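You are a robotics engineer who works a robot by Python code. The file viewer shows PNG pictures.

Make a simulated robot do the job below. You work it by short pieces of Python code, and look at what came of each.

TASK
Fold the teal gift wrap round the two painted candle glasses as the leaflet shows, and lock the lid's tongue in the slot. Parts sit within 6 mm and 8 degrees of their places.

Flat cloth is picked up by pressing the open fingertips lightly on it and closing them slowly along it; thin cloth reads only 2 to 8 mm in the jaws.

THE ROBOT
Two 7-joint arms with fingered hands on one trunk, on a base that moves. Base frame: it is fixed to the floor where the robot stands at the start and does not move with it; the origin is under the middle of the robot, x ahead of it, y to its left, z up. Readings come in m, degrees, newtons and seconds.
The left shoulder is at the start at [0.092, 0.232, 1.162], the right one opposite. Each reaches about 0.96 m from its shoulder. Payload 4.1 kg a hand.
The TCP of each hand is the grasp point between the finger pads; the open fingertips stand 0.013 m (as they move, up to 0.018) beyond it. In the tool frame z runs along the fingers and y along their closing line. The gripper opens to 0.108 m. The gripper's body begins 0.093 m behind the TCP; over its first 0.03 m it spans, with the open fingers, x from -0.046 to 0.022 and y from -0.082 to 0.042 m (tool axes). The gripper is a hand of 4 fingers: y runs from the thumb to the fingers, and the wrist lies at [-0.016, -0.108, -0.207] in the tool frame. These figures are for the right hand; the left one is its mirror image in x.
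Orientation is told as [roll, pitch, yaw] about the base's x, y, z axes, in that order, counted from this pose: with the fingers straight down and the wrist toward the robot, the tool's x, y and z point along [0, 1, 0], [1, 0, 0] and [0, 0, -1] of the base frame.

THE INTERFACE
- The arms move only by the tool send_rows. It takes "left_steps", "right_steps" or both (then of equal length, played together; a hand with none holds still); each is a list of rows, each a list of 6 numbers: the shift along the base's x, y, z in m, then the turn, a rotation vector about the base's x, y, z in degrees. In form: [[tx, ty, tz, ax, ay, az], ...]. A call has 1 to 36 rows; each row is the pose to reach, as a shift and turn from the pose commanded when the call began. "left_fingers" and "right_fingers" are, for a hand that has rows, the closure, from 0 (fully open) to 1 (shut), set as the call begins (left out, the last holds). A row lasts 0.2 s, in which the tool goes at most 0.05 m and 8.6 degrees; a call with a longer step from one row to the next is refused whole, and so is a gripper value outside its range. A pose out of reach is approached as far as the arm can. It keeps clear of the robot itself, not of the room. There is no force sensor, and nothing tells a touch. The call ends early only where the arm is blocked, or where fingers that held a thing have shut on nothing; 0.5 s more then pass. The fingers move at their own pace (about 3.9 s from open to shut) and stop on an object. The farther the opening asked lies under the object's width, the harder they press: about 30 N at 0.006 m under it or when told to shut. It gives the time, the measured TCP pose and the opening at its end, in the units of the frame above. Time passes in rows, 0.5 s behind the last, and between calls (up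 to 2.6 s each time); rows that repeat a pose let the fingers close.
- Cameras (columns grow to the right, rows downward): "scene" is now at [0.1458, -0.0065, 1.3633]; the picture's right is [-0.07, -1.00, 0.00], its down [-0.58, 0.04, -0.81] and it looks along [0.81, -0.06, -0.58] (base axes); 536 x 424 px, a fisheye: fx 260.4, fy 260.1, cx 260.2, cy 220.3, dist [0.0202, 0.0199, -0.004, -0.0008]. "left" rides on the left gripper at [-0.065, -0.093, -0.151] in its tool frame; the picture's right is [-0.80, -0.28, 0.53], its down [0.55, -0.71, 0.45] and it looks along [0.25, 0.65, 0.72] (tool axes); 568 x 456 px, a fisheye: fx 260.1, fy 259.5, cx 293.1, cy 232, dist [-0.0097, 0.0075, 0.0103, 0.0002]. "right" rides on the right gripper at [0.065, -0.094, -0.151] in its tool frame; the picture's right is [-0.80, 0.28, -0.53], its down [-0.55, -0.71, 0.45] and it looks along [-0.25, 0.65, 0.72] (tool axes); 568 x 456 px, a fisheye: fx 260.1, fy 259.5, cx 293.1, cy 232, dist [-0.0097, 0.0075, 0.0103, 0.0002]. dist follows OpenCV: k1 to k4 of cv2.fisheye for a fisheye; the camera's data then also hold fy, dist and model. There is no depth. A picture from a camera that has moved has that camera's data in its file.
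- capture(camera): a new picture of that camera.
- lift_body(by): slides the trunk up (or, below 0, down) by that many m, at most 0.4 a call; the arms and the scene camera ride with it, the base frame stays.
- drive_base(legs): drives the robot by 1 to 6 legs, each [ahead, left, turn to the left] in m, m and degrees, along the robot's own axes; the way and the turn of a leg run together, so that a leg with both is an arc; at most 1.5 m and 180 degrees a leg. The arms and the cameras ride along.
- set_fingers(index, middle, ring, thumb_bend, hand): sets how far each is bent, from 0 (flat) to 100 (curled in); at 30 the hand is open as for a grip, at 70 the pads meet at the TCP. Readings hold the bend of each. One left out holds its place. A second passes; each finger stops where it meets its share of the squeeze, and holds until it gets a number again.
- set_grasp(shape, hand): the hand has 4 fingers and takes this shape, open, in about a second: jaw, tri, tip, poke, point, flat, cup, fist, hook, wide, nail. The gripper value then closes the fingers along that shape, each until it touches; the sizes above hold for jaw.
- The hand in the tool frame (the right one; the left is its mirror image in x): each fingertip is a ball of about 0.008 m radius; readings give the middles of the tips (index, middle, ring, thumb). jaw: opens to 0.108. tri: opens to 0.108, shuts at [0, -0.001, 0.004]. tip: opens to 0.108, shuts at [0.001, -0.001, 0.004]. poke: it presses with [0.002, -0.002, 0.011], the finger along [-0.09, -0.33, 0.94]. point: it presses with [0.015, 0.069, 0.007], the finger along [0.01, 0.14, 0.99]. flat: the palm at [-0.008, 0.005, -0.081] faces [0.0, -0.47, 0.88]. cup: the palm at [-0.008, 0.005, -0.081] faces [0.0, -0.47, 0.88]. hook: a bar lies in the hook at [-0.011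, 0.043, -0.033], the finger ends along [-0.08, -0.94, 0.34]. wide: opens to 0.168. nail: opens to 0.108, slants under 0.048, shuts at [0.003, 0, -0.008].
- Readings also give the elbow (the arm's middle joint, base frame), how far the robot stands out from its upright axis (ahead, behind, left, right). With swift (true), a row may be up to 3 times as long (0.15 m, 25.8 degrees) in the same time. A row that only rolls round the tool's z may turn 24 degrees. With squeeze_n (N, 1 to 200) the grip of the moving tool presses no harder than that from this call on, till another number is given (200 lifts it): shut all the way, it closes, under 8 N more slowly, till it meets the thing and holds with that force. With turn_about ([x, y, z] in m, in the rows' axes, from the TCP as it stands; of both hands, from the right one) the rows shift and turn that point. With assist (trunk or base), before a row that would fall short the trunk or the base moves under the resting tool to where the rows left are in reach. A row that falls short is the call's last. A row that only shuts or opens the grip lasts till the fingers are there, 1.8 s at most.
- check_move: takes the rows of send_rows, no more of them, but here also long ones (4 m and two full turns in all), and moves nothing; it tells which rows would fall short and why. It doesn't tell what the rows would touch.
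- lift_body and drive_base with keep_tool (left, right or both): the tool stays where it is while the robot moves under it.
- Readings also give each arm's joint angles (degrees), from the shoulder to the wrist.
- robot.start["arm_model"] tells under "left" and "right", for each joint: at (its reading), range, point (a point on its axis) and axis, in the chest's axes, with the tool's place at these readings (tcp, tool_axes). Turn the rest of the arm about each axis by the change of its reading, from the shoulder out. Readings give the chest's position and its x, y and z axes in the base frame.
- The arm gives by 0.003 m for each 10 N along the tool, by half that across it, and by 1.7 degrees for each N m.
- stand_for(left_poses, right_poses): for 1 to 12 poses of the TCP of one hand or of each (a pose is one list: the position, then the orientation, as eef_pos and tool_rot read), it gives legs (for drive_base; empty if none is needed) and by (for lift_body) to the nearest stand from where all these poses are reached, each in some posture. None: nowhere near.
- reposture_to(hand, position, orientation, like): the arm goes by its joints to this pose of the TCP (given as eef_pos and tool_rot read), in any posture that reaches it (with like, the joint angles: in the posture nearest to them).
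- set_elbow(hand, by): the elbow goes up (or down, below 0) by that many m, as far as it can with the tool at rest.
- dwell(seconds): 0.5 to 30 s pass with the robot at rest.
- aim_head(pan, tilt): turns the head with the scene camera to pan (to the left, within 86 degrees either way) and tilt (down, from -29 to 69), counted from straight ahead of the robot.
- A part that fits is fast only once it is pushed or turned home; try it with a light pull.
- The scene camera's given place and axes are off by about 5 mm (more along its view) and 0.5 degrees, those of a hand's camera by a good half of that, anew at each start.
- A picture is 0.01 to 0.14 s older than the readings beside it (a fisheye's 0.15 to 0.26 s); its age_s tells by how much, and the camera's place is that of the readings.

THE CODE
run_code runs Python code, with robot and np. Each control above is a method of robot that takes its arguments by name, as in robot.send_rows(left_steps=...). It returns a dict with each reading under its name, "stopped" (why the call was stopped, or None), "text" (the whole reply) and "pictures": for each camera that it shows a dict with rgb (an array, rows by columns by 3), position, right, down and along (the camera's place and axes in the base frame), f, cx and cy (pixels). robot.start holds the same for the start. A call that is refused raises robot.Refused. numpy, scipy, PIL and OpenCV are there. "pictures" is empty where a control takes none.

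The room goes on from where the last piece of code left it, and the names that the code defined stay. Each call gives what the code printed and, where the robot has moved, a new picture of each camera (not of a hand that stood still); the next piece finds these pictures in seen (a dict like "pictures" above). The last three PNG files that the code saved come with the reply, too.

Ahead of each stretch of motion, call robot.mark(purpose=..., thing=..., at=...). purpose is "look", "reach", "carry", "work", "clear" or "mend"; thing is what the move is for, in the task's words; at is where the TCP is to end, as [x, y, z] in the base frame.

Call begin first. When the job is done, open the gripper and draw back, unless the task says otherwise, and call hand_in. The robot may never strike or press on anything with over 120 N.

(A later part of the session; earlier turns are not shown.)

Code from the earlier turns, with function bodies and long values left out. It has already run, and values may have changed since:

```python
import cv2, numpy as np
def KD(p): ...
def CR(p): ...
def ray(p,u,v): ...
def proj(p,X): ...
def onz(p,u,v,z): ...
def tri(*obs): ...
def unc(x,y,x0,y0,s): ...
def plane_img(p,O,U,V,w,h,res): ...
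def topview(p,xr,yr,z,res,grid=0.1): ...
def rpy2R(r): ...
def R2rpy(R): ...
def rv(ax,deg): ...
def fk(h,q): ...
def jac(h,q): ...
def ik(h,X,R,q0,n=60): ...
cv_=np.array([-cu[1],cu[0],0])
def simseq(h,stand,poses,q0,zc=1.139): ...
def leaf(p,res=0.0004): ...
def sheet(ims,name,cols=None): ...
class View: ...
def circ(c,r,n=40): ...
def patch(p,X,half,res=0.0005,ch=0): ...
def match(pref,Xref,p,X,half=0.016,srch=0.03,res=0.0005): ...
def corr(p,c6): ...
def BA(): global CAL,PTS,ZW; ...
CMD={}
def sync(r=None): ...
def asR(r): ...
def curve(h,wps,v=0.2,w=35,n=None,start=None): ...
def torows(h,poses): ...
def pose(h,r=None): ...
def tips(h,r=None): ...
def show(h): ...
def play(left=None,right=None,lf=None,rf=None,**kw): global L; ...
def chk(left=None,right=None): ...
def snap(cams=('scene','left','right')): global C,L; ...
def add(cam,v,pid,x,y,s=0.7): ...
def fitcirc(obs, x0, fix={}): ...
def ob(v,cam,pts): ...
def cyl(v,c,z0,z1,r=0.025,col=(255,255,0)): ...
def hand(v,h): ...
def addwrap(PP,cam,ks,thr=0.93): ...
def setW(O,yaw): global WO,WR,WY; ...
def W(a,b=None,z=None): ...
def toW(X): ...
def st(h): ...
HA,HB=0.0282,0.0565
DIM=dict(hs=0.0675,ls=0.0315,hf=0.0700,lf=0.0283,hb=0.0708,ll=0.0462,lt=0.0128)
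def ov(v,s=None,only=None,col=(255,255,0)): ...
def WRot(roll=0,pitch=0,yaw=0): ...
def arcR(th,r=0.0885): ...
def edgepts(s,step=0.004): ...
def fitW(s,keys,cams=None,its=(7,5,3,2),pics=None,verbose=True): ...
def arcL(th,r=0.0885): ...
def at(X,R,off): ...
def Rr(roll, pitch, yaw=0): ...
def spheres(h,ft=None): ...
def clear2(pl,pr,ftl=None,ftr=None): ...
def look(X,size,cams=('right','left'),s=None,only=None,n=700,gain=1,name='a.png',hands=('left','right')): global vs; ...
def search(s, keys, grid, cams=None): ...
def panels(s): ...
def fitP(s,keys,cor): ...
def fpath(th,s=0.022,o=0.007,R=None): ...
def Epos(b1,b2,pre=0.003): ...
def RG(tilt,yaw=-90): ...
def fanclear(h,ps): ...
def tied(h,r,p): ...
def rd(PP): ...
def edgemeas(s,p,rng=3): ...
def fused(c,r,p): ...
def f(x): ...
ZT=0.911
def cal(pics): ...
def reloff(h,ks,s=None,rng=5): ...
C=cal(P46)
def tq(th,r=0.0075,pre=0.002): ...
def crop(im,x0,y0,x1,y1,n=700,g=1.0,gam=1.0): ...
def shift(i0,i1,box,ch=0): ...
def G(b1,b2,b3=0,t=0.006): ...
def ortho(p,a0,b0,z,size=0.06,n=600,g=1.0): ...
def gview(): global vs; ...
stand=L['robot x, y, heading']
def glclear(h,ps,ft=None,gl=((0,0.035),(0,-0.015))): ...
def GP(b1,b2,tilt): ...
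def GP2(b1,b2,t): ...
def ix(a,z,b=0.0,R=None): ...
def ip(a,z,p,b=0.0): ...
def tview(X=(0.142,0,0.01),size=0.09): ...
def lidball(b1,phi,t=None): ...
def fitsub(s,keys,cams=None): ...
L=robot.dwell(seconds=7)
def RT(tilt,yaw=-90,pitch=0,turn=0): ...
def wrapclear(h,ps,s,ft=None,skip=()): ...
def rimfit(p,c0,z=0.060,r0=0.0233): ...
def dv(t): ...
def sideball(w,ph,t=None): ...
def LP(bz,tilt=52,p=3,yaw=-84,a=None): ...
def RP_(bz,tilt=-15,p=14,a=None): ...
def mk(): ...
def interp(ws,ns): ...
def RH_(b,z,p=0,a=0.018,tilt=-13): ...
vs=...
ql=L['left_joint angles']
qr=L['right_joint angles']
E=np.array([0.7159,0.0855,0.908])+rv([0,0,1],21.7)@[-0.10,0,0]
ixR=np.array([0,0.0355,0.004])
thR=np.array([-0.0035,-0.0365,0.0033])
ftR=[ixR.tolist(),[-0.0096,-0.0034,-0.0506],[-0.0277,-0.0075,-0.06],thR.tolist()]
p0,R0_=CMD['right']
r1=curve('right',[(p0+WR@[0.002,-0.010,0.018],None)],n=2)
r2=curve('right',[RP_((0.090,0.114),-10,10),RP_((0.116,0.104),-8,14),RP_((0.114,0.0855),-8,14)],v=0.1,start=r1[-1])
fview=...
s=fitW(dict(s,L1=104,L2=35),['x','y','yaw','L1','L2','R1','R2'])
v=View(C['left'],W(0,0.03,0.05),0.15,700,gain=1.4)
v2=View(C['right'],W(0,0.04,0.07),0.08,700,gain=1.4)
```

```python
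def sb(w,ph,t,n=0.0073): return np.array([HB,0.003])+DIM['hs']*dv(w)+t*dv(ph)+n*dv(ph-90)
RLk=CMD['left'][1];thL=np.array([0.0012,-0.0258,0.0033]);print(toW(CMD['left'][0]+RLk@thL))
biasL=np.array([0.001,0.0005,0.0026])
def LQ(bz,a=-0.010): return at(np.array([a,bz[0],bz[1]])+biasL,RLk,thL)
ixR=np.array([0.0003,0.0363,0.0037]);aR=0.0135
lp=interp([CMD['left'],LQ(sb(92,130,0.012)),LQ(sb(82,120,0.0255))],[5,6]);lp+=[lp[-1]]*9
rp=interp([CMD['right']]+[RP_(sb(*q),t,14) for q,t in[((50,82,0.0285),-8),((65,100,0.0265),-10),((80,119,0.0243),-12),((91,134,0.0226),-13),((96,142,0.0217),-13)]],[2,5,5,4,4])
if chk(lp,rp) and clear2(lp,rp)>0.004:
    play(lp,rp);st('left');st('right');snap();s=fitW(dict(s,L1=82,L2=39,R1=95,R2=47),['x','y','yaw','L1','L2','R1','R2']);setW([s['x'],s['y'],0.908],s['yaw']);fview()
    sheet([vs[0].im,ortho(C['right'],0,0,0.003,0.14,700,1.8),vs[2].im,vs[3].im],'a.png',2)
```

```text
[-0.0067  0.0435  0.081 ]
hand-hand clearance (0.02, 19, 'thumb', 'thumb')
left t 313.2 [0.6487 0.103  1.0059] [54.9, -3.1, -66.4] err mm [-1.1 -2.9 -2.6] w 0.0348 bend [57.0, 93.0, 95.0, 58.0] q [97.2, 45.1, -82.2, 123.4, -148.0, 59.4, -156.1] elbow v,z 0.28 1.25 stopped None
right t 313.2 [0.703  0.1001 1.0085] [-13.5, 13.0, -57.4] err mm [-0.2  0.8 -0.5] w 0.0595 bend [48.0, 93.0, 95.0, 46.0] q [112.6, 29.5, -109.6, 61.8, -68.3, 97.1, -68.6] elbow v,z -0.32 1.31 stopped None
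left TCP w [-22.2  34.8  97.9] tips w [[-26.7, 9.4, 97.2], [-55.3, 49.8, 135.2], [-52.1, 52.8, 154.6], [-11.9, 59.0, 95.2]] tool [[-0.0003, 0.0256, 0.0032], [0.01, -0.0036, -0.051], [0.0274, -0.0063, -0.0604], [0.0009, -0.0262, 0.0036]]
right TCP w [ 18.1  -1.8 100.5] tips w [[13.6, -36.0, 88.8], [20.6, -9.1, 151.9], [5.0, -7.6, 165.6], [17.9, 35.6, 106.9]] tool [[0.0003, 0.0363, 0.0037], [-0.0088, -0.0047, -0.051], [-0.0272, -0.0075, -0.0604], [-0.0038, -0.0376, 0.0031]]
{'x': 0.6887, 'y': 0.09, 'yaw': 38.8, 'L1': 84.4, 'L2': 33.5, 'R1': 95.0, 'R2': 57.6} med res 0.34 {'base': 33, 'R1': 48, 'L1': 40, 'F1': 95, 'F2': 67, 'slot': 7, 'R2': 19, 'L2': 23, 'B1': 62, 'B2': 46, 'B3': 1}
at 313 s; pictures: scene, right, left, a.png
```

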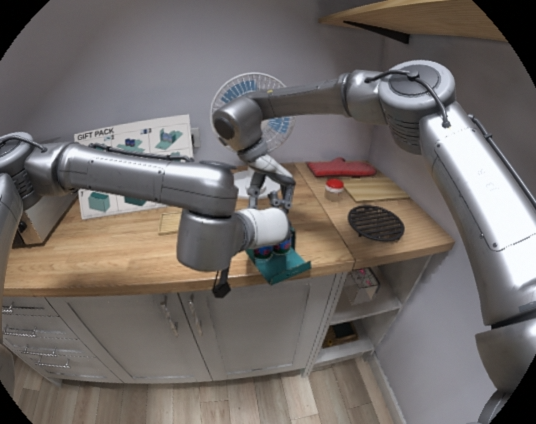

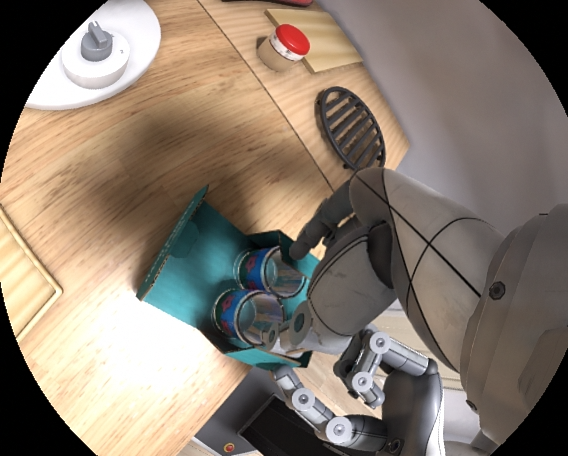

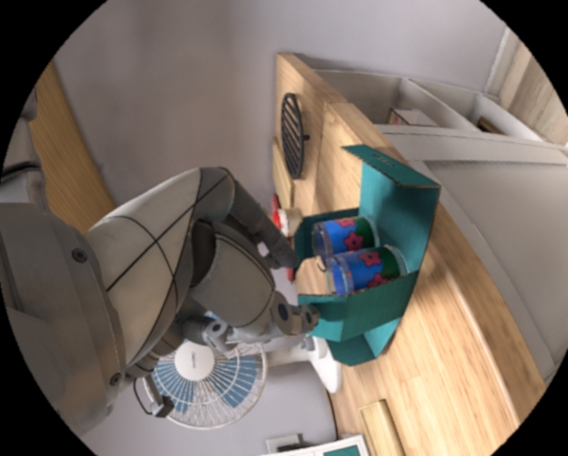

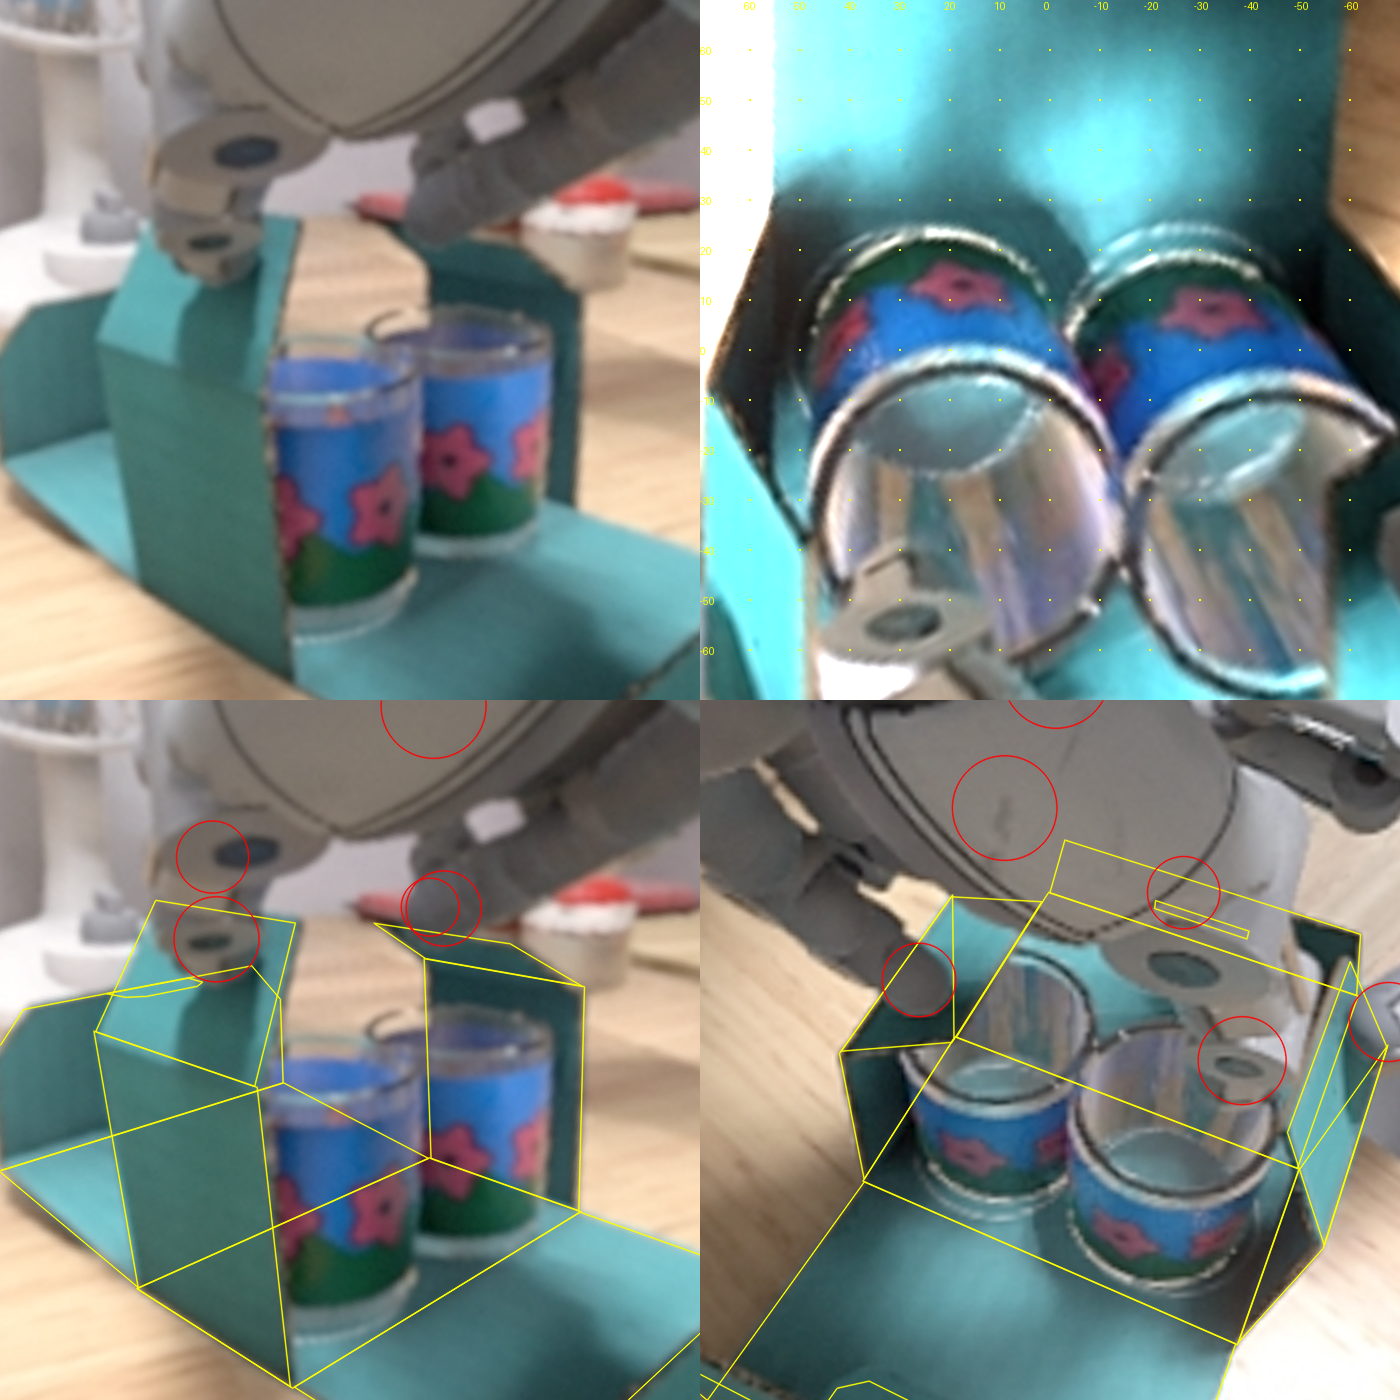

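```python
sr=fitsub(s,['x','y','yaw'],['right']);print(toW([sr['x'],sr['y'],0.908]))
g1=rimfit(C['right'],(-0.003,-0.026));g2=rimfit(C['right'],(0.001,0.022))
def ringim(g1,g2,cam='right'):
    from PIL import ImageDraw
    im=ortho(C[cam],0.005,0,0.003,0.12,1000,1.8);d=ImageDraw.Draw(im);k=1000/0.12
    for c,r,col in[((0,0.0273),0.0247,(255,0,0)),((0,-0.0273),0.0247,(255,0,0)),(g1,0.0228,(255,0,255)),(g2,0.0228,(255,0,255))]:
        for t in np.radians(np.arange(0,360,6)):
            x=500-(c[1]+r*np.sin(t))*k;y=500-(c[0]+r*np.cos(t)-0.005)*k;d.ellipse([x-1.5,y-1.5,x+1.5,y+1.5],fill=col)
    return im
ringim(g1,g2).save('a.png')
```

```text
{'x': 0.6877, 'y': 0.0891, 'yaw': 38.8} med res 0.34 {'R1': 13, 'R2': 9, 'L1': 7, 'L2': 18, 'F2': 8, 'B1': 46, 'B2': 30}
[-0.0013 -0.0001  0.    ]
rim [ -2.7 -25. ] 22.8 20.5
rim [ 2. 23.] 22.8 16.3
at 313 s; pictures: a.png
```

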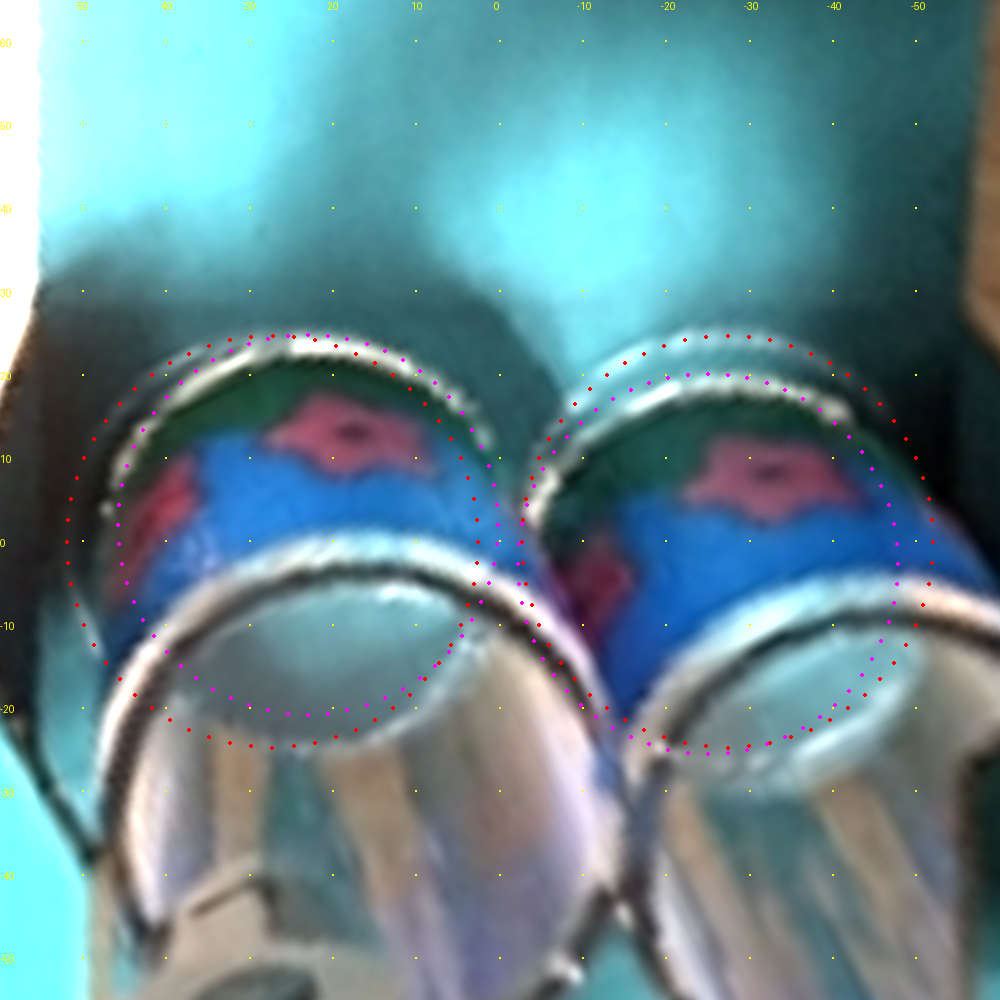

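```python
R00=RLk.copy()
def LQ(bz,a=-0.011,turn=0): return at(np.array([a,bz[0],bz[1]])+biasL,rv([0,0,1],turn)@R00,thL)
print(toW(CMD['right'][0]+CMD['right'][1]@ixR),toW(CMD['left'][0]+CMD['left'][1]@thL)-biasL)
lp=interp([CMD['left'],LQ(sb(87,135,0.024),turn=-3),LQ(sb(90,155,0.0218),turn=-6),LQ(sb(90,176,0.0195),turn=-7)],[4,5,5])
rp=interp([CMD['right'],RP_((0.0345,0.0875),-13,13),RP_((0.033,0.0855),-13,11),RP_((0.0345,0.0832),-13,7)],[4,5,5])
if chk(lp,rp) and clear2(lp,rp)>0.004:
    play(lp,rp);st('left');st('right');snap();s=fitW(dict(s,L1=91,L2=80,R1=94,R2=80),['x','y','yaw','L1','L2','R1','R2']);setW([s['x'],s['y'],0.908],s['yaw']);fview()
```

```text
[ 0.0131 -0.0362  0.0892] [-0.0109  0.06    0.0956]
hand-hand clearance (0.01, 11, 'thumb', 'thumb')
left t 316.4 [0.6592 0.0854 0.9897] [54.7, -3.3, -73.0] err mm [-1.5 -2.3 -2.4] w 0.0361 bend [57.0, 93.0, 95.0, 57.0] q [95.8, 44.4, -83.8, 120.2, -149.3, 50.4, -159.6] elbow v,z 0.28 1.24 stopped None
right t 316.4 [0.7013 0.1018 0.999 ] [-13.1, 5.9, -56.1] err mm [0.2 0.4 0.3] w 0.0593 bend [49.0, 93.0, 95.0, 47.0] q [113.9, 25.9, -111.9, 62.2, -71.6, 98.2, -66.2] elbow v,z -0.29 1.32 stopped None
left TCP w [-25.8  14.9  81.7] tips w [[-33.1, -9.8, 81.1], [-57.0, 33.6, 119.1], [-53.3, 36.2, 138.5], [-12.9, 37.8, 78.8]] tool [[-0.0003, 0.0256, 0.0032], [0.01, -0.0036, -0.051], [0.0274, -0.0063, -0.0604], [0.0009, -0.0262, 0.0036]]
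right TCP w [17.3  1.3 91. ] tips w [[13.6, -34.3, 83.6], [20.2, 0.4, 142.9], [4.6, 3.2, 156.4], [16.1, 39.2, 92.7]] tool [[0.0003, 0.0363, 0.0037], [-0.0088, -0.0047, -0.051], [-0.0272, -0.0075, -0.0604], [-0.0038, -0.0376, 0.0031]]
{'x': 0.6923, 'y': 0.102, 'yaw': 54.6, 'L1': 97.0, 'L2': 470.0, 'R1': 94.8, 'R2': 63.3} med res 0.49 {'base': 30, 'L1': 40, 'F1': 125, 'F2': 56, 'slot': 14, 'R1': 22, 'R2': 28, 'B1': 57, 'B2': 38, 'L2': 9}
at 316 s; pictures: scene, right, left, a.png
```

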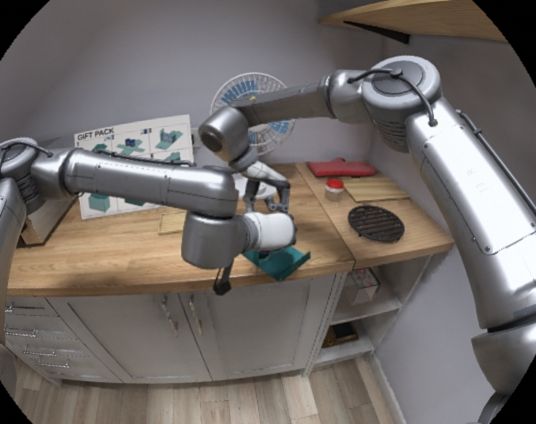

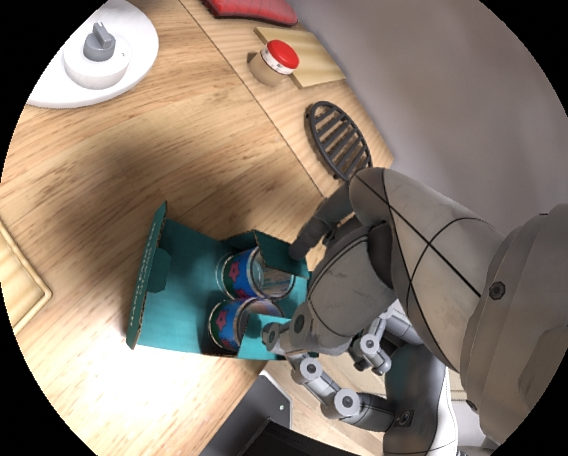

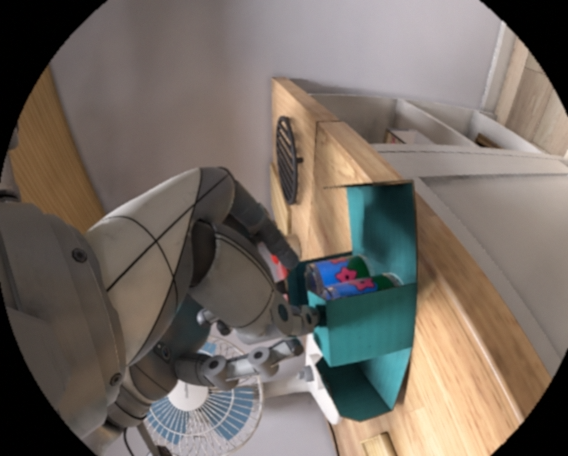

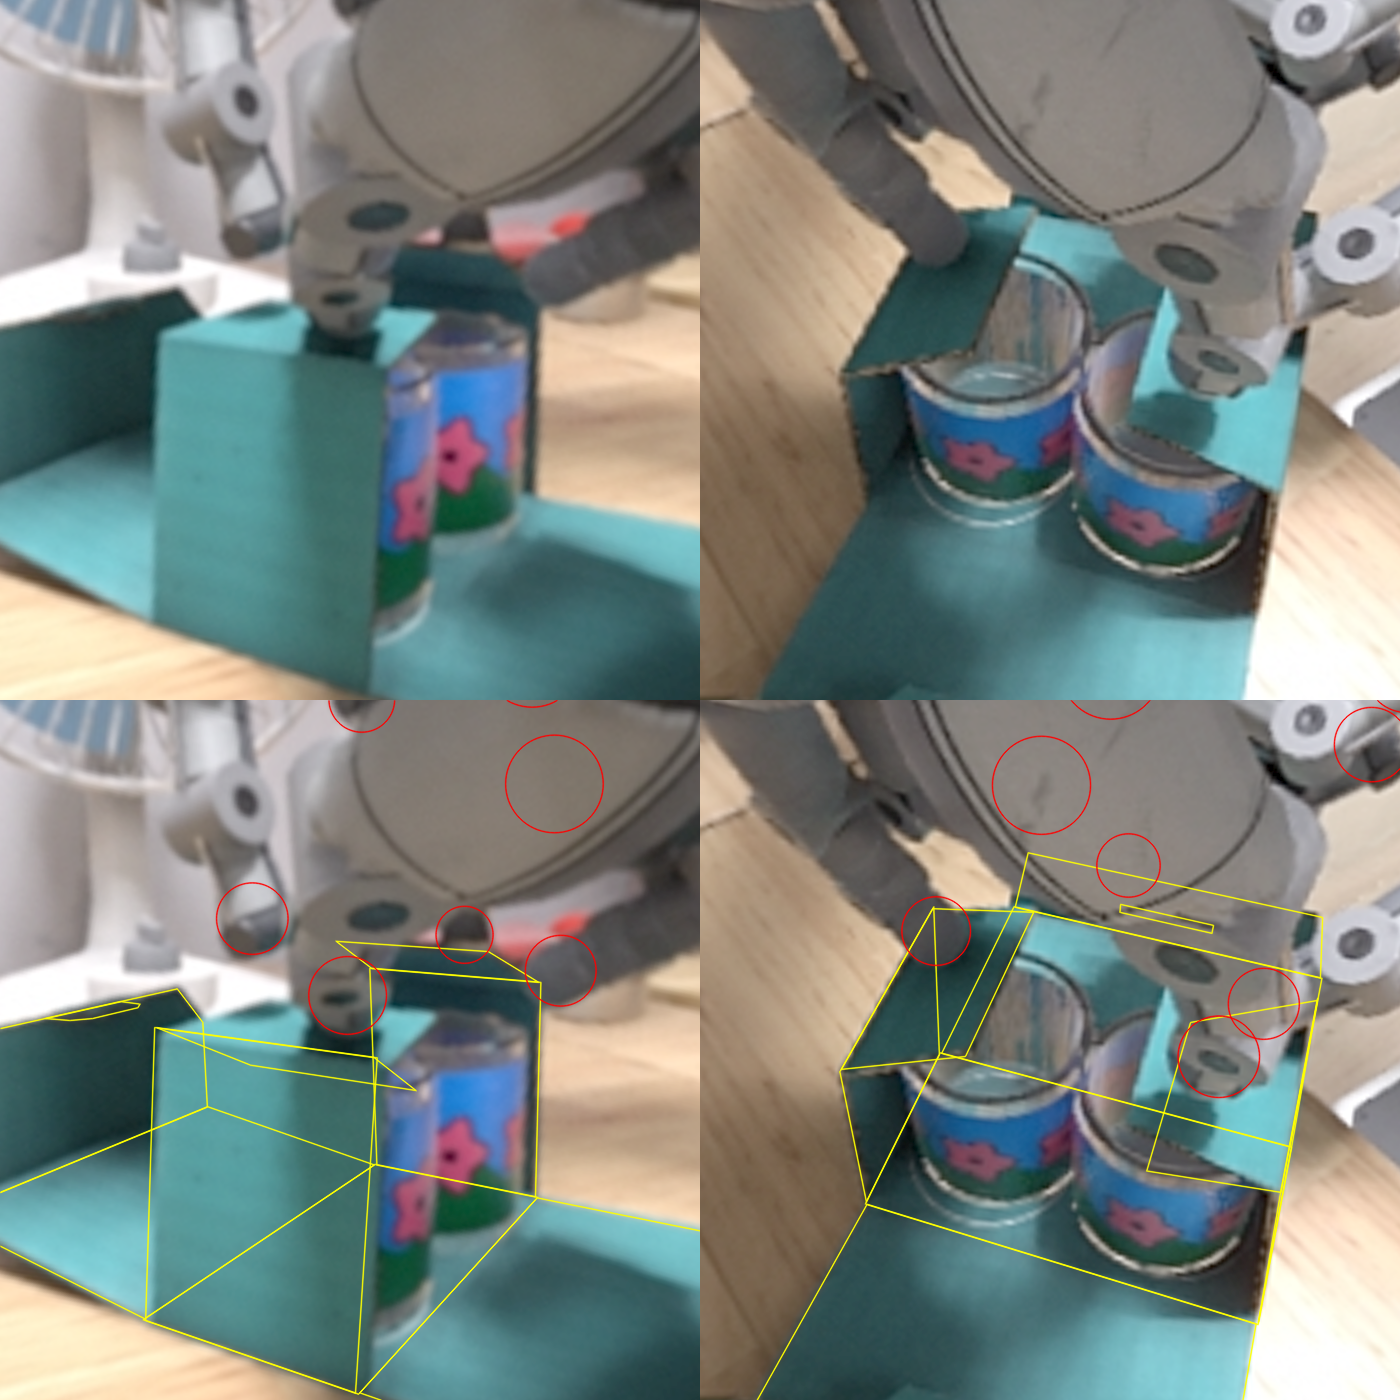

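```python
snap();s=fitsub(dict(s,L1=97,L2=72,R1=95,R2=63),['x','y','yaw','L1','R1','R2']);setW([s['x'],s['y'],0.908],s['yaw']);WS=dict(s);st('left');st('right')
g1=rimfit(C['right'],(-0.003,-0.026));g2=rimfit(C['right'],(0.001,0.022))
fview(0.15);sheet([vs[0].im,vs[1].im,vs[2].im,vs[3].im],'a.png',2);ringim(g1,g2).save('b.png')
print(toW(E),toW(E+0.1*cv_),toW(E-0.1*cv_))
```

```text
{'x': 0.6923, 'y': 0.1019, 'yaw': 54.6, 'L1': 96.9, 'R1': 94.8, 'R2': 63.4} med res 0.49 {'base': 29, 'L1': 39, 'F1': 121, 'F2': 53, 'slot': 14, 'R1': 18, 'R2': 29, 'B1': 55, 'B2': 35, 'L2': 9}
left TCP w [-32.6  17.4  81.7] tips w [[-46.4, -4.5, 81.1], [-57.5, 43.8, 119.1], [-53.3, 45.4, 138.5], [-14.0, 35.9, 78.8]] tool [[-0.0003, 0.0256, 0.0032], [0.01, -0.0036, -0.051], [0.0274, -0.0063, -0.0604], [0.0009, -0.0262, 0.0036]]
right TCP w [ 5.1 -7.4 91. ] tips w [[-8.0, -40.7, 83.6], [7.7, -9.1, 142.9], [-6.6, -2.2, 156.4], [14.3, 29.3, 92.7]] tool [[0.0003, 0.0363, 0.0037], [-0.0088, -0.0047, -0.051], [-0.0272, -0.0075, -0.0604], [-0.0038, -0.0376, 0.0031]]
rim [ -4.1 -26. ] 23.3 16.6
rim [ 1.  22.7] 23.3 3.3
[-0.0837  0.0255  0.    ] [-0.0277  0.1084  0.    ] [-0.1396 -0.0573  0.    ]
at 316 s; pictures: a.png, b.png
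```

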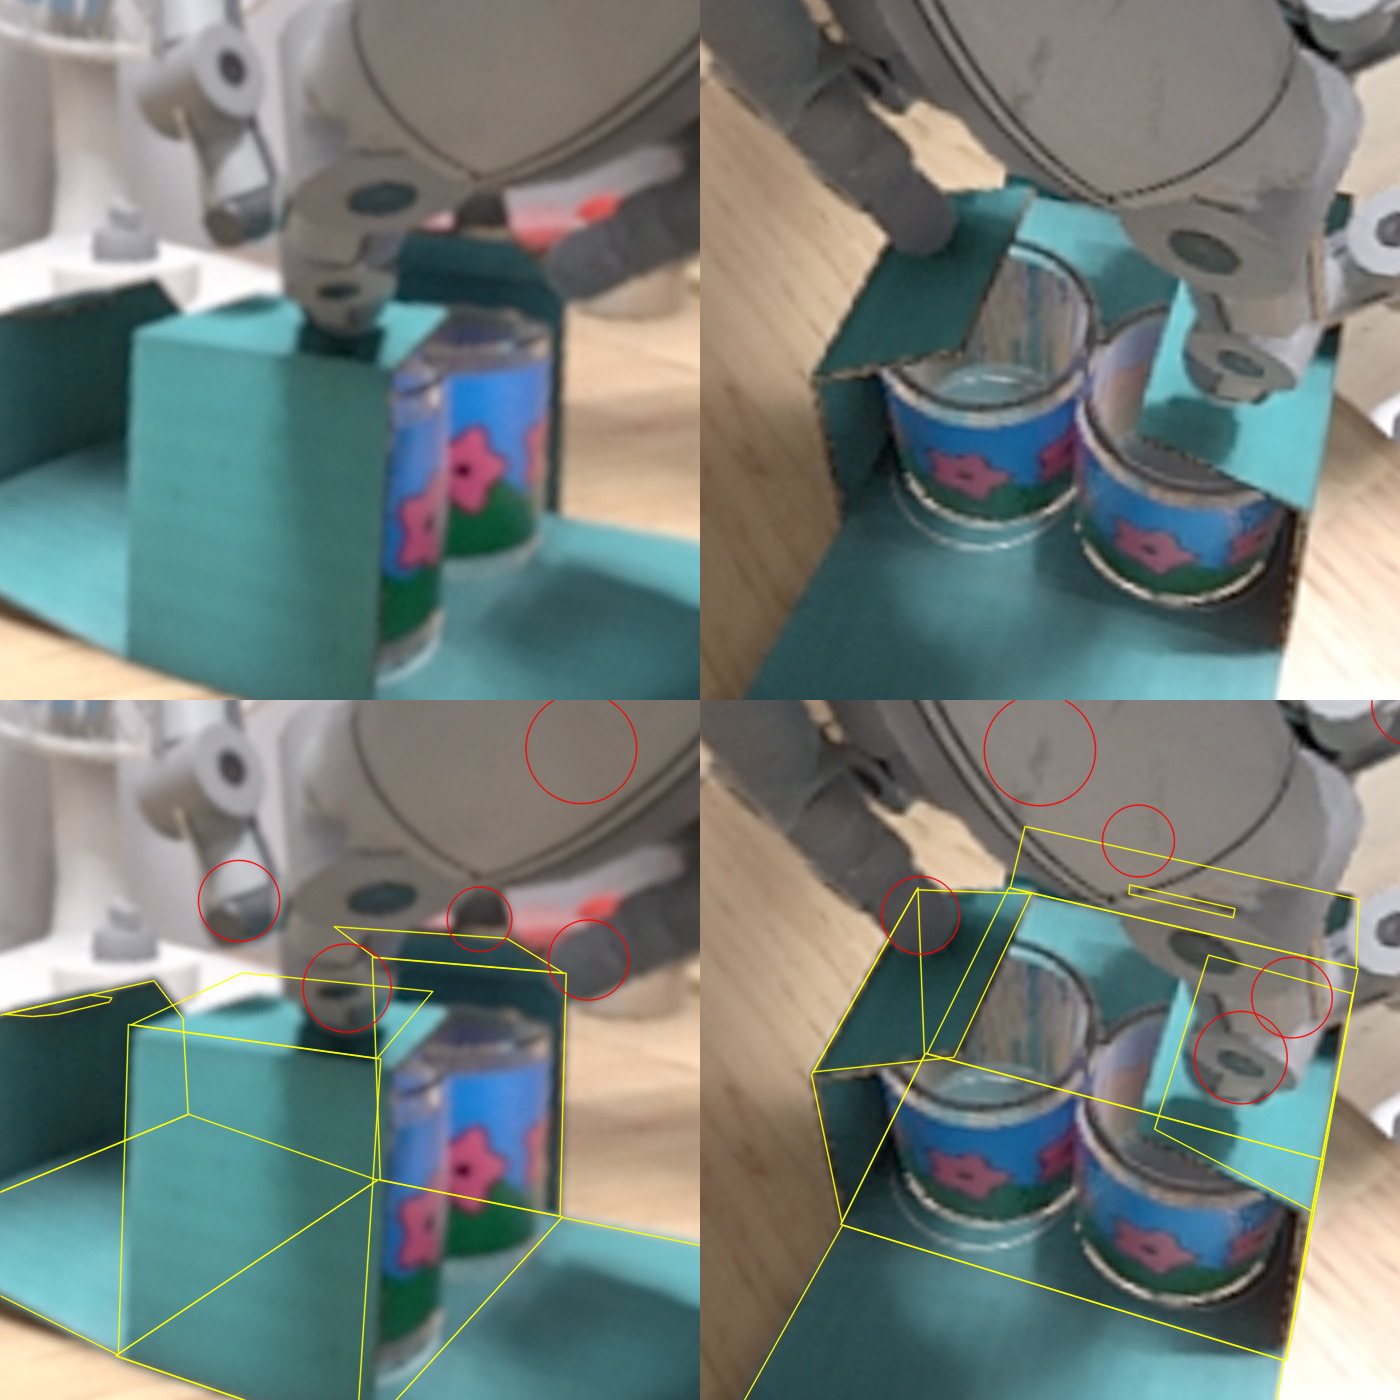

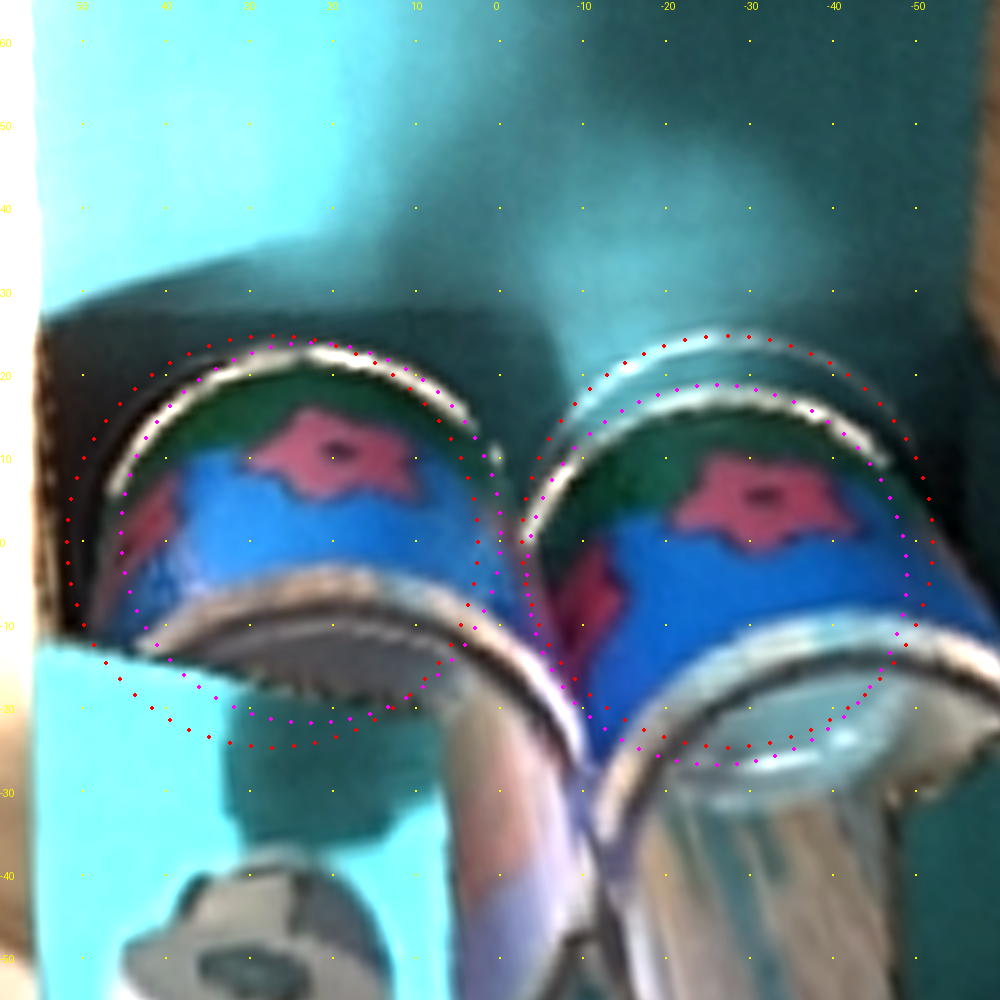

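```python
ql=L['left_joint angles'];qr=L['right_joint angles']
print('RH front')
seq=[(W(0,0,0.085),RT(-10,-100)),(W(-0.008,0,0.083),RT(15,-100)),(W(-0.008,0,0.083),RT(38,-100)),(W(-0.1,0,0.09),RT(45,-90,0,-20)),(W(-0.125,0.025,0.04),RT(48,-90,0,-30)),(W(-0.108,0.01,-0.004),RT(48,-90,0,-30)),(W(-0.09,0,0.04),RT(48,-90,0,-10)),(W(-0.035,0,0.08),RT(45,-90))]
simseq('right',stand,seq,qr)
print('LH back')
seq=[(W(-0.03,0.08,0.11),RT(40,-90,0,-30)),(W(0.02,0.12,0.11),RT(0,-90,0,-10)),(W(0.05,0.07,0.11),RT(-35,-90)),(W(0.02,0,0.083),RT(-40,-90)),(W(0.07,0,0.1),RT(-35,-90)),(W(0.115,0,0.06),RT(-35,-90)),(W(0.11,0,0.012),RT(-35,-90)),(W(0.038,0,0.07),RT(-35,-90))]
simseq('left',stand,seq,ql)
print('LH front')
seq=[(W(-0.1,0.02,0.09),RT(50,-90,0,-35)),(W(-0.105,0.02,-0.004),RT(50,-90,0,-35)),(W(-0.09,0.015,0.04),RT(50,-90,0,-15)),(W(-0.035,0.015,0.08),RT(50,-90))]
simseq('left',stand,seq,ql)
print('RH back')
simseq('right',stand,[(W(0.014,0,0.085),RT(-13,-93)),(W(0.108,0,0.04),RT(-13,-93)),(W(0.11,0.01,0.045),RT(-13,-93,38))],qr)
```

```text
RH front
   [0.692 0.102 0.993] [-10.  -2. -45.] err 0.000 [ 117.   25. -114.   72.  -79.   93.  -64.] elbow uvz [ 0.48 -0.28  1.33] wr [ 0.65 -0.04  1.2 ]
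   [0.688 0.095 0.991] [ 15.   3. -45.] err 0.000 [ 120.   36. -113.   95.  -91.   76.  -37.] elbow uvz [ 0.45 -0.34  1.37] wr [ 0.57 -0.09  1.19]
   [0.688 0.095 0.991] [ 38.   6. -43.] err 0.000 [ 120.   41. -114.  111. -113.   67.   -5.] elbow uvz [ 0.44 -0.37  1.37] wr [ 0.51 -0.13  1.16]
   [0.634 0.02  0.998] [ 45.  -0. -55.] err 0.000 [ 123.   39. -116.  127. -116.   85.   21.] elbow uvz [ 0.43 -0.35  1.39] wr [ 0.42 -0.14  1.13]
   [0.599 0.014 0.948] [ 48.  -0. -65.] err 0.000 [ 116.   27. -115.  126. -113.   96.   39.] elbow uvz [ 0.47 -0.29  1.33] wr [ 0.39 -0.1   1.07]
   [0.622 0.02  0.904] [ 48.  -0. -65.] err 0.000 [ 111.   25. -118.  120. -118.   94.   39.] elbow uvz [ 0.49 -0.29  1.3 ] wr [ 0.42 -0.1   1.03]
   [0.64  0.029 0.948] [ 48.   0. -45.] err 0.000 [ 119.   35. -122.  130. -132.   82.   28.] elbow uvz [ 0.46 -0.34  1.36] wr [ 0.41 -0.17  1.07]
   [0.672 0.073 0.988] [ 45.  -0. -35.] err 0.000 [ 125.   39. -122.  123. -131.   67.   11.] elbow uvz [ 0.43 -0.35  1.4 ] wr [ 0.46 -0.17  1.12]
LH back
   [0.61  0.124 1.018] [ 40.   0. -65.] err 0.000 [ 103.   51.  -86.  120. -123.   49. -163.] elbow uvz [0.51 0.31 1.3 ] wr [0.49 0.   1.19]
   [0.606 0.188 1.018] [  0.   0. -45.] err 0.074 [  72.   58.  -50.  105.  -96.   65. -168.] elbow uvz [0.47 0.42 1.23] wr [0.59 0.1  1.23]
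   [0.664 0.183 1.018] [-35.   0. -35.] err 0.157 [  52.   39.  -21.   74.  -89.   80. -168.] elbow uvz [0.48 0.39 1.05] wr [0.74 0.2  1.14]
   [0.704 0.118 0.991] [-40.   0. -35.] err 0.131 [  56.   32.  -34.   65.  -83.   74. -168.] elbow uvz [0.49 0.24 0.95] wr [0.76 0.1  1.09]
   [0.733 0.159 1.008] [-35.   0. -35.] err 0.188 [  54.   31.  -21.   61.  -96.   82. -168.] elbow uvz [0.51 0.34 1.04] wr [0.78 0.15 1.1 ]
   [0.759 0.196 0.968] [-35.   0. -35.] err 0.259 [  54.   43.  -43.   58.  -76.   68. -168.] elbow uvz [0.48 0.33 0.96] wr [0.78 0.22 1.04]
   [0.756 0.192 0.92 ] [-35.   0. -35.] err 0.277 [  51.   45.  -47.   61.  -77.   63. -168.] elbow uvz [0.46 0.35 0.95] wr [0.77 0.23 1.  ]
   [0.714 0.133 0.978] [-35.   0. -35.] err 0.165 [  53.   31.  -26.   66.  -95.   78. -168.] elbow uvz [0.51 0.34 1.03] wr [0.76 0.13 1.09]
LH front
   [0.618 0.032 0.998] [ 50.  -0. -70.] err 0.000 [ 100.   35.  -82.  120. -140.   61. -157.] elbow uvz [0.54 0.22 1.26] wr [ 0.44 -0.08  1.14]
   [0.615 0.028 0.904] [ 50.  -0. -70.] err 0.000 [  91.   30.  -87.  120. -154.   63. -152.] elbow uvz [0.56 0.2  1.19] wr [ 0.44 -0.08  1.05]
   [0.628 0.037 0.948] [ 50.  -0. -50.] err 0.000 [  95.   24.  -81.  114. -147.   83. -146.] elbow uvz [0.55 0.16 1.2 ] wr [ 0.43 -0.13  1.09]
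   [0.66  0.082 0.988] [ 50.  -0. -35.] err 0.000 [  97.   25.  -78.  107. -141.   91. -145.] elbow uvz [0.55 0.16 1.22] wr [ 0.46 -0.15  1.13]
RH back
   [0.7   0.113 0.993] [-13.  -1. -38.] err 0.000 [ 116.   24. -113.   69.  -80.   92.  -73.] elbow uvz [ 0.48 -0.27  1.33] wr [ 0.66 -0.03  1.2 ]
   [0.755 0.19  0.948] [-13.  -1. -38.] err 0.000 [ 108.    7. -114.   35.  -81.   93.  -88.] elbow uvz [ 0.5  -0.18  1.24] wr [0.74 0.02 1.15]
   [0.748 0.197 0.953] [-16.  36. -48.] err 0.000 [  97.    8. -102.    9.  -63.  102. -108.] elbow uvz [ 0.51 -0.21  1.17] wr [ 0.82 -0.09  1.18]
at 316 s; pictures: none, as the robot has not moved
```

```python
import inspect
snap()
print(s); print(DIM,HA,HB); print(biasL,thL,ixR,aR); print({k:(toW(v[0]).round(4)) for k,v in CMD.items()})
fview(0.17)
sheet([C['scene']['rgb'],C['left']['rgb'],C['right']['rgb']],'b.png',3)
```

```text
{'x': 0.6922558504309013, 'y': 0.10192868443814905, 'yaw': 54.614164624793624, 'R1': 94.81319785100685, 'R2': 63.379647175729296, 'L1': 96.94316645434097, 'L2': 72, 'F1': 0, 'F2': 92.32298188071628, 'B1': 7.826969801736619, 'B2': 81.19341610530596, 'B3': 90, 'pitch': 0, 'z': 0.911}
{'hs': 0.0675, 'ls': 0.0315, 'hf': 0.07, 'lf': 0.0283, 'hb': 0.0708, 'll': 0.0462, 'lt': 0.0128} 0.0282 0.0565
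[0.001  0.0005 0.0026] [ 0.0012 -0.0258  0.0033] [0.0003 0.0363 0.0037] 0.0135
{'left': array([-0.0299,  0.0175,  0.0841]), 'right': array([ 0.0047, -0.0076,  0.0907])}
at 316 s; pictures: a.png, b.png
```

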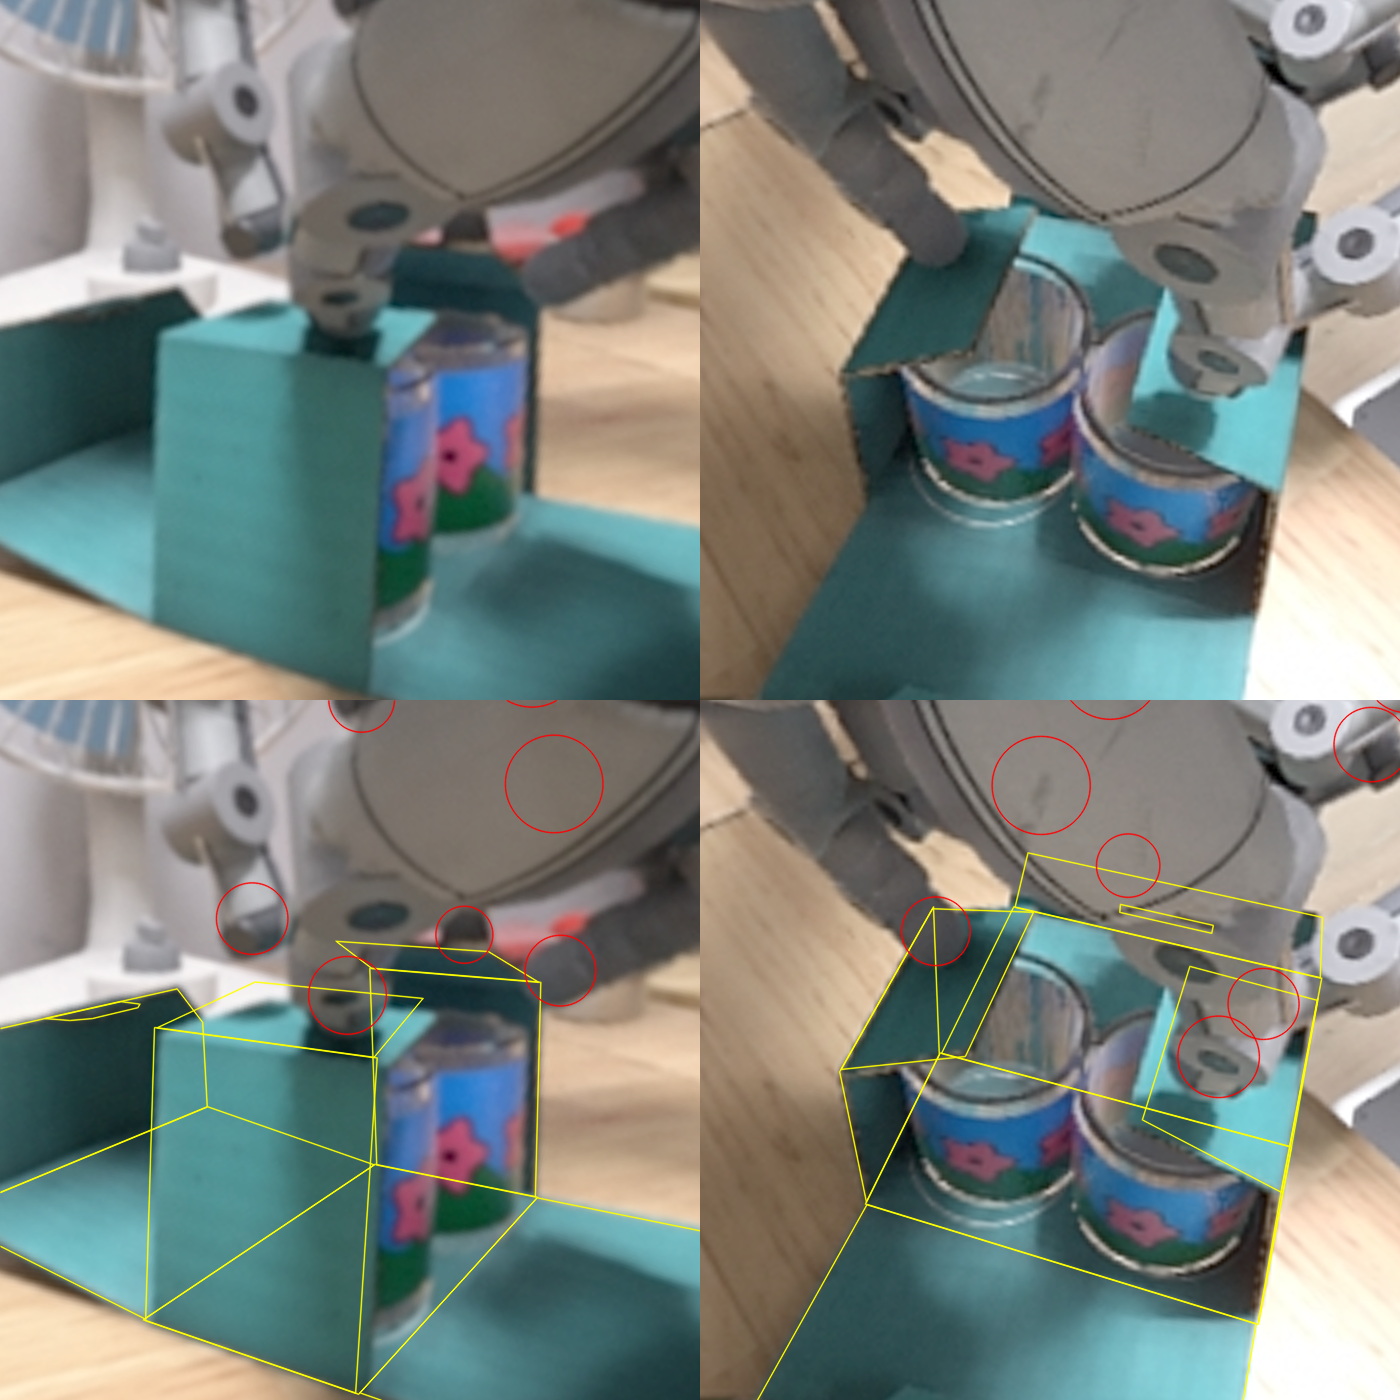

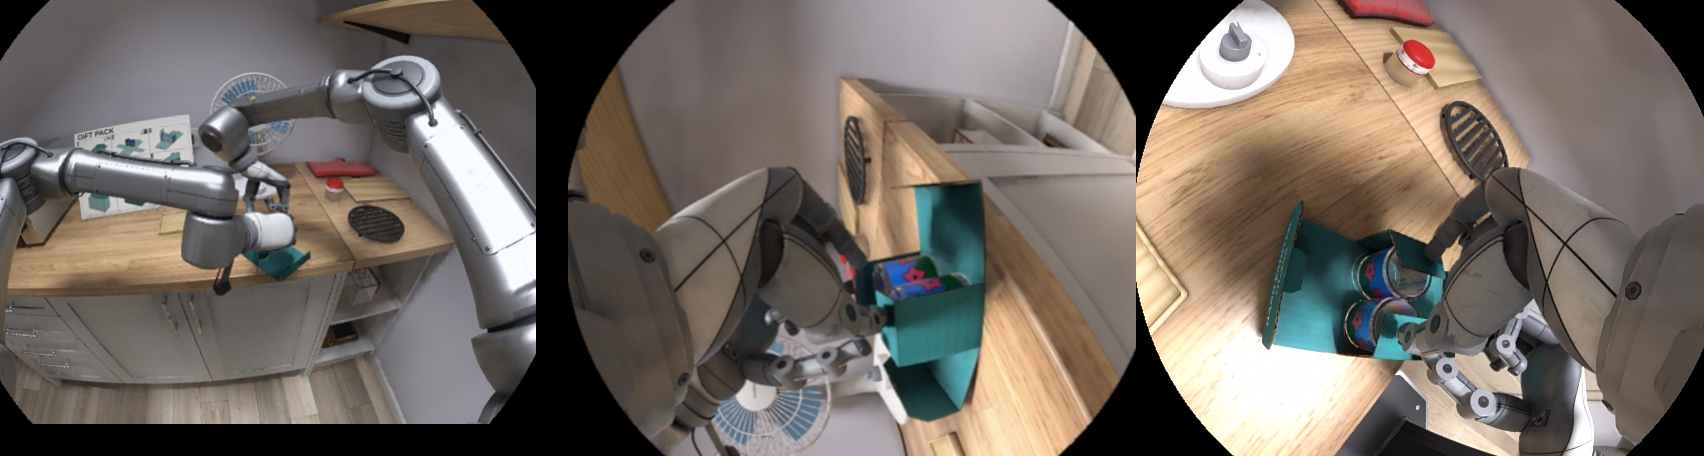

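```python
print(stand, [k for k in L.keys()])
st('left');st('right')
print(L['left_joint_angles'] if 'left_joint_angles' in L else '', L.get('chest_pos'))
pn=panels(dict(s,F1=90,F2=90,B1=90,B2=90,L1=90,L2=90,R1=90,R2=90))
for k,v in pn.items(): print(k,np.round(toW(v)*1000,1).tolist())
print(L['text'][:1500])
```

```text
[0.0676, -0.0106, 15.3] ['stopped', 'text', 'time_s', 'left_eef_pos', 'left_tool_rot', 'left_width', 'left_shape', 'left_bend', 'left_fingertips', 'left_joint angles', 'left_elbow', 'right_eef_pos', 'right_tool_rot', 'right_width', 'right_shape', 'right_bend', 'right_fingertips', 'right_joint angles', 'right_elbow', "left joints allow a turn about the tool's z of", "right joints allow a turn about the tool's z of", 'trunk travel left (down, up)', 'robot x, y, heading', 'stands out', 'chest position', 'chest axes', 'head pan, tilt', 'pictures']
left TCP w [-32.6  17.4  81.7] tips w [[-46.4, -4.5, 81.1], [-57.5, 43.8, 119.1], [-53.3, 45.4, 138.5], [-14.0, 35.9, 78.8]] tool [[-0.0003, 0.0256, 0.0032], [0.01, -0.0036, -0.051], [0.0274, -0.0063, -0.0604], [0.0009, -0.0262, 0.0036]]
right TCP w [ 5.1 -7.4 91. ] tips w [[-8.0, -40.7, 83.6], [7.7, -9.1, 142.9], [-6.6, -2.2, 156.4], [14.3, 29.3, 92.7]] tool [[0.0003, 0.0363, 0.0037], [-0.0088, -0.0047, -0.051], [-0.0272, -0.0075, -0.0604], [-0.0038, -0.0376, 0.0031]]
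 None
base [[28.2, 56.5, 3.0], [28.2, -56.5, 3.0], [-28.2, -56.5, 3.0], [-28.2, 56.5, 3.0]]
R1 [[27.5, -56.5, 3.0], [27.5, -56.5, 70.5], [-27.5, -56.5, 70.5], [-27.5, -56.5, 3.0]]
R2 [[26.8, -56.5, 70.5], [22.5, -25.0, 70.5], [-22.5, -25.0, 70.5], [-26.8, -56.5, 70.5]]
L1 [[-27.5, 56.5, 3.0], [-27.5, 56.5, 70.5], [27.5, 56.5, 70.5], [27.5, 56.5, 3.0]]
L2 [[-26.8, 56.5, 70.5], [-22.5, 25.0, 70.5], [22.5, 25.0, 70.5], [26.8, 56.5, 70.5]]
F1 [[-28.2, -56.0, 3.0], [-28.2, -56.0, 73.0], [-28.2, 56.0, 73.0], [-28.2, 56.0, 3.0]]
F2 [[-28.2, -55.5, 73.0], [0.1, -49.5, 73.0], [0.1, 49.5, 73.0], [-28.2, 55.5, 73.0]]
slot [[-18.5, -16.3, 73.0], [-14.5, -16.3, 73.0], [-14.5, 16.3, 73.0], [-18.5, 16.3, 73.0]]
B1 [[28.2, 56.0, 3.0], [28.2, 56.0, 73.8], [28.2, -56.0, 73.8], [28.2, -56.0, 3.0]]
B2 [[28.2, 55.8, 73.8], [-3.8, 55.8, 73.8], [-18.0, 43.0, 73.8], [-18.0, -43.0, 73.8], [-3.8, -55.8, 73.8], [28.2, -55.8, 73.8]]
B3 [[-18.0, 15.5, 73.8], [-18.0, 14.5, 64.8], [-18.0, 9.5, 61.0], [-18.0, -9.5, 61.0], [-18.0, -14.5, 64.8], [-18.0, -15.5, 73.8]]
time_s: 316.4
left_eef_pos: [0.6592, 0.0854, 0.9897]
left_tool_rot: [54.7, -3.3, -73.0]
left_width: 0.0361
left_shape: tip
left_bend: [57.0, 93.0, 95.0, 57.0]
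left_fingertips: [[-0.0003, 0.0256, 0.0032], [0.01, -0.0036, -0.051], [0.0274, -0.0063, -0.0604], [0.0009, -0.0262, 0.0036]]
left_joint angles: [95.8, 44.4, -83.8, 120.2, -149.3, 50.4, -159.6]
left_elbow: [0.4015, 0.4538, 1.2433]
right_eef_pos: [0.7013, 0.1018, 0.999]
right_tool_rot: [-13.1, 5.9, -56.1]
right_width: 0.0593
right_shape: tip
right_bend: [49.0, 93.0, 95.0, 47.0]
right_fingertips: [[0.0003, 0.0363, 0.0037], [-0.0088, -0.0047, -0.051], [-0.0272, -0.0075, -0.0604], [-0.0038, -0.0376, 0.0031]]
right_joint angles: [113.9, 25.9, -111.9, 62.2, -71.6, 98.2, -66.2]
right_elbow: [0.5544, -0.1059, 1.3159]
left joints allow a turn about the tool's z of: [40.0, -20.0]
right joints allow a turn about the tool's z of: [40.0, -110.0]
trunk travel left (down, up): [-0.644, 0.296]
robot x, y, heading: [0.0676, -0.0106, 15.3]
stands out: [0.742, 0.289, 0.43, 0.305]
chest position: [0.0722, -0.0122, 1.1377]
chest axes: [[0.965, 0.262, -0.0046], [-0.262, 0.9651, -0.0005], [0.0043, 0.0017, 1.0]]
head pan, tilt: [-3.9, 35.5]
at 316 s; pictures: none, as the robot has not moved
```

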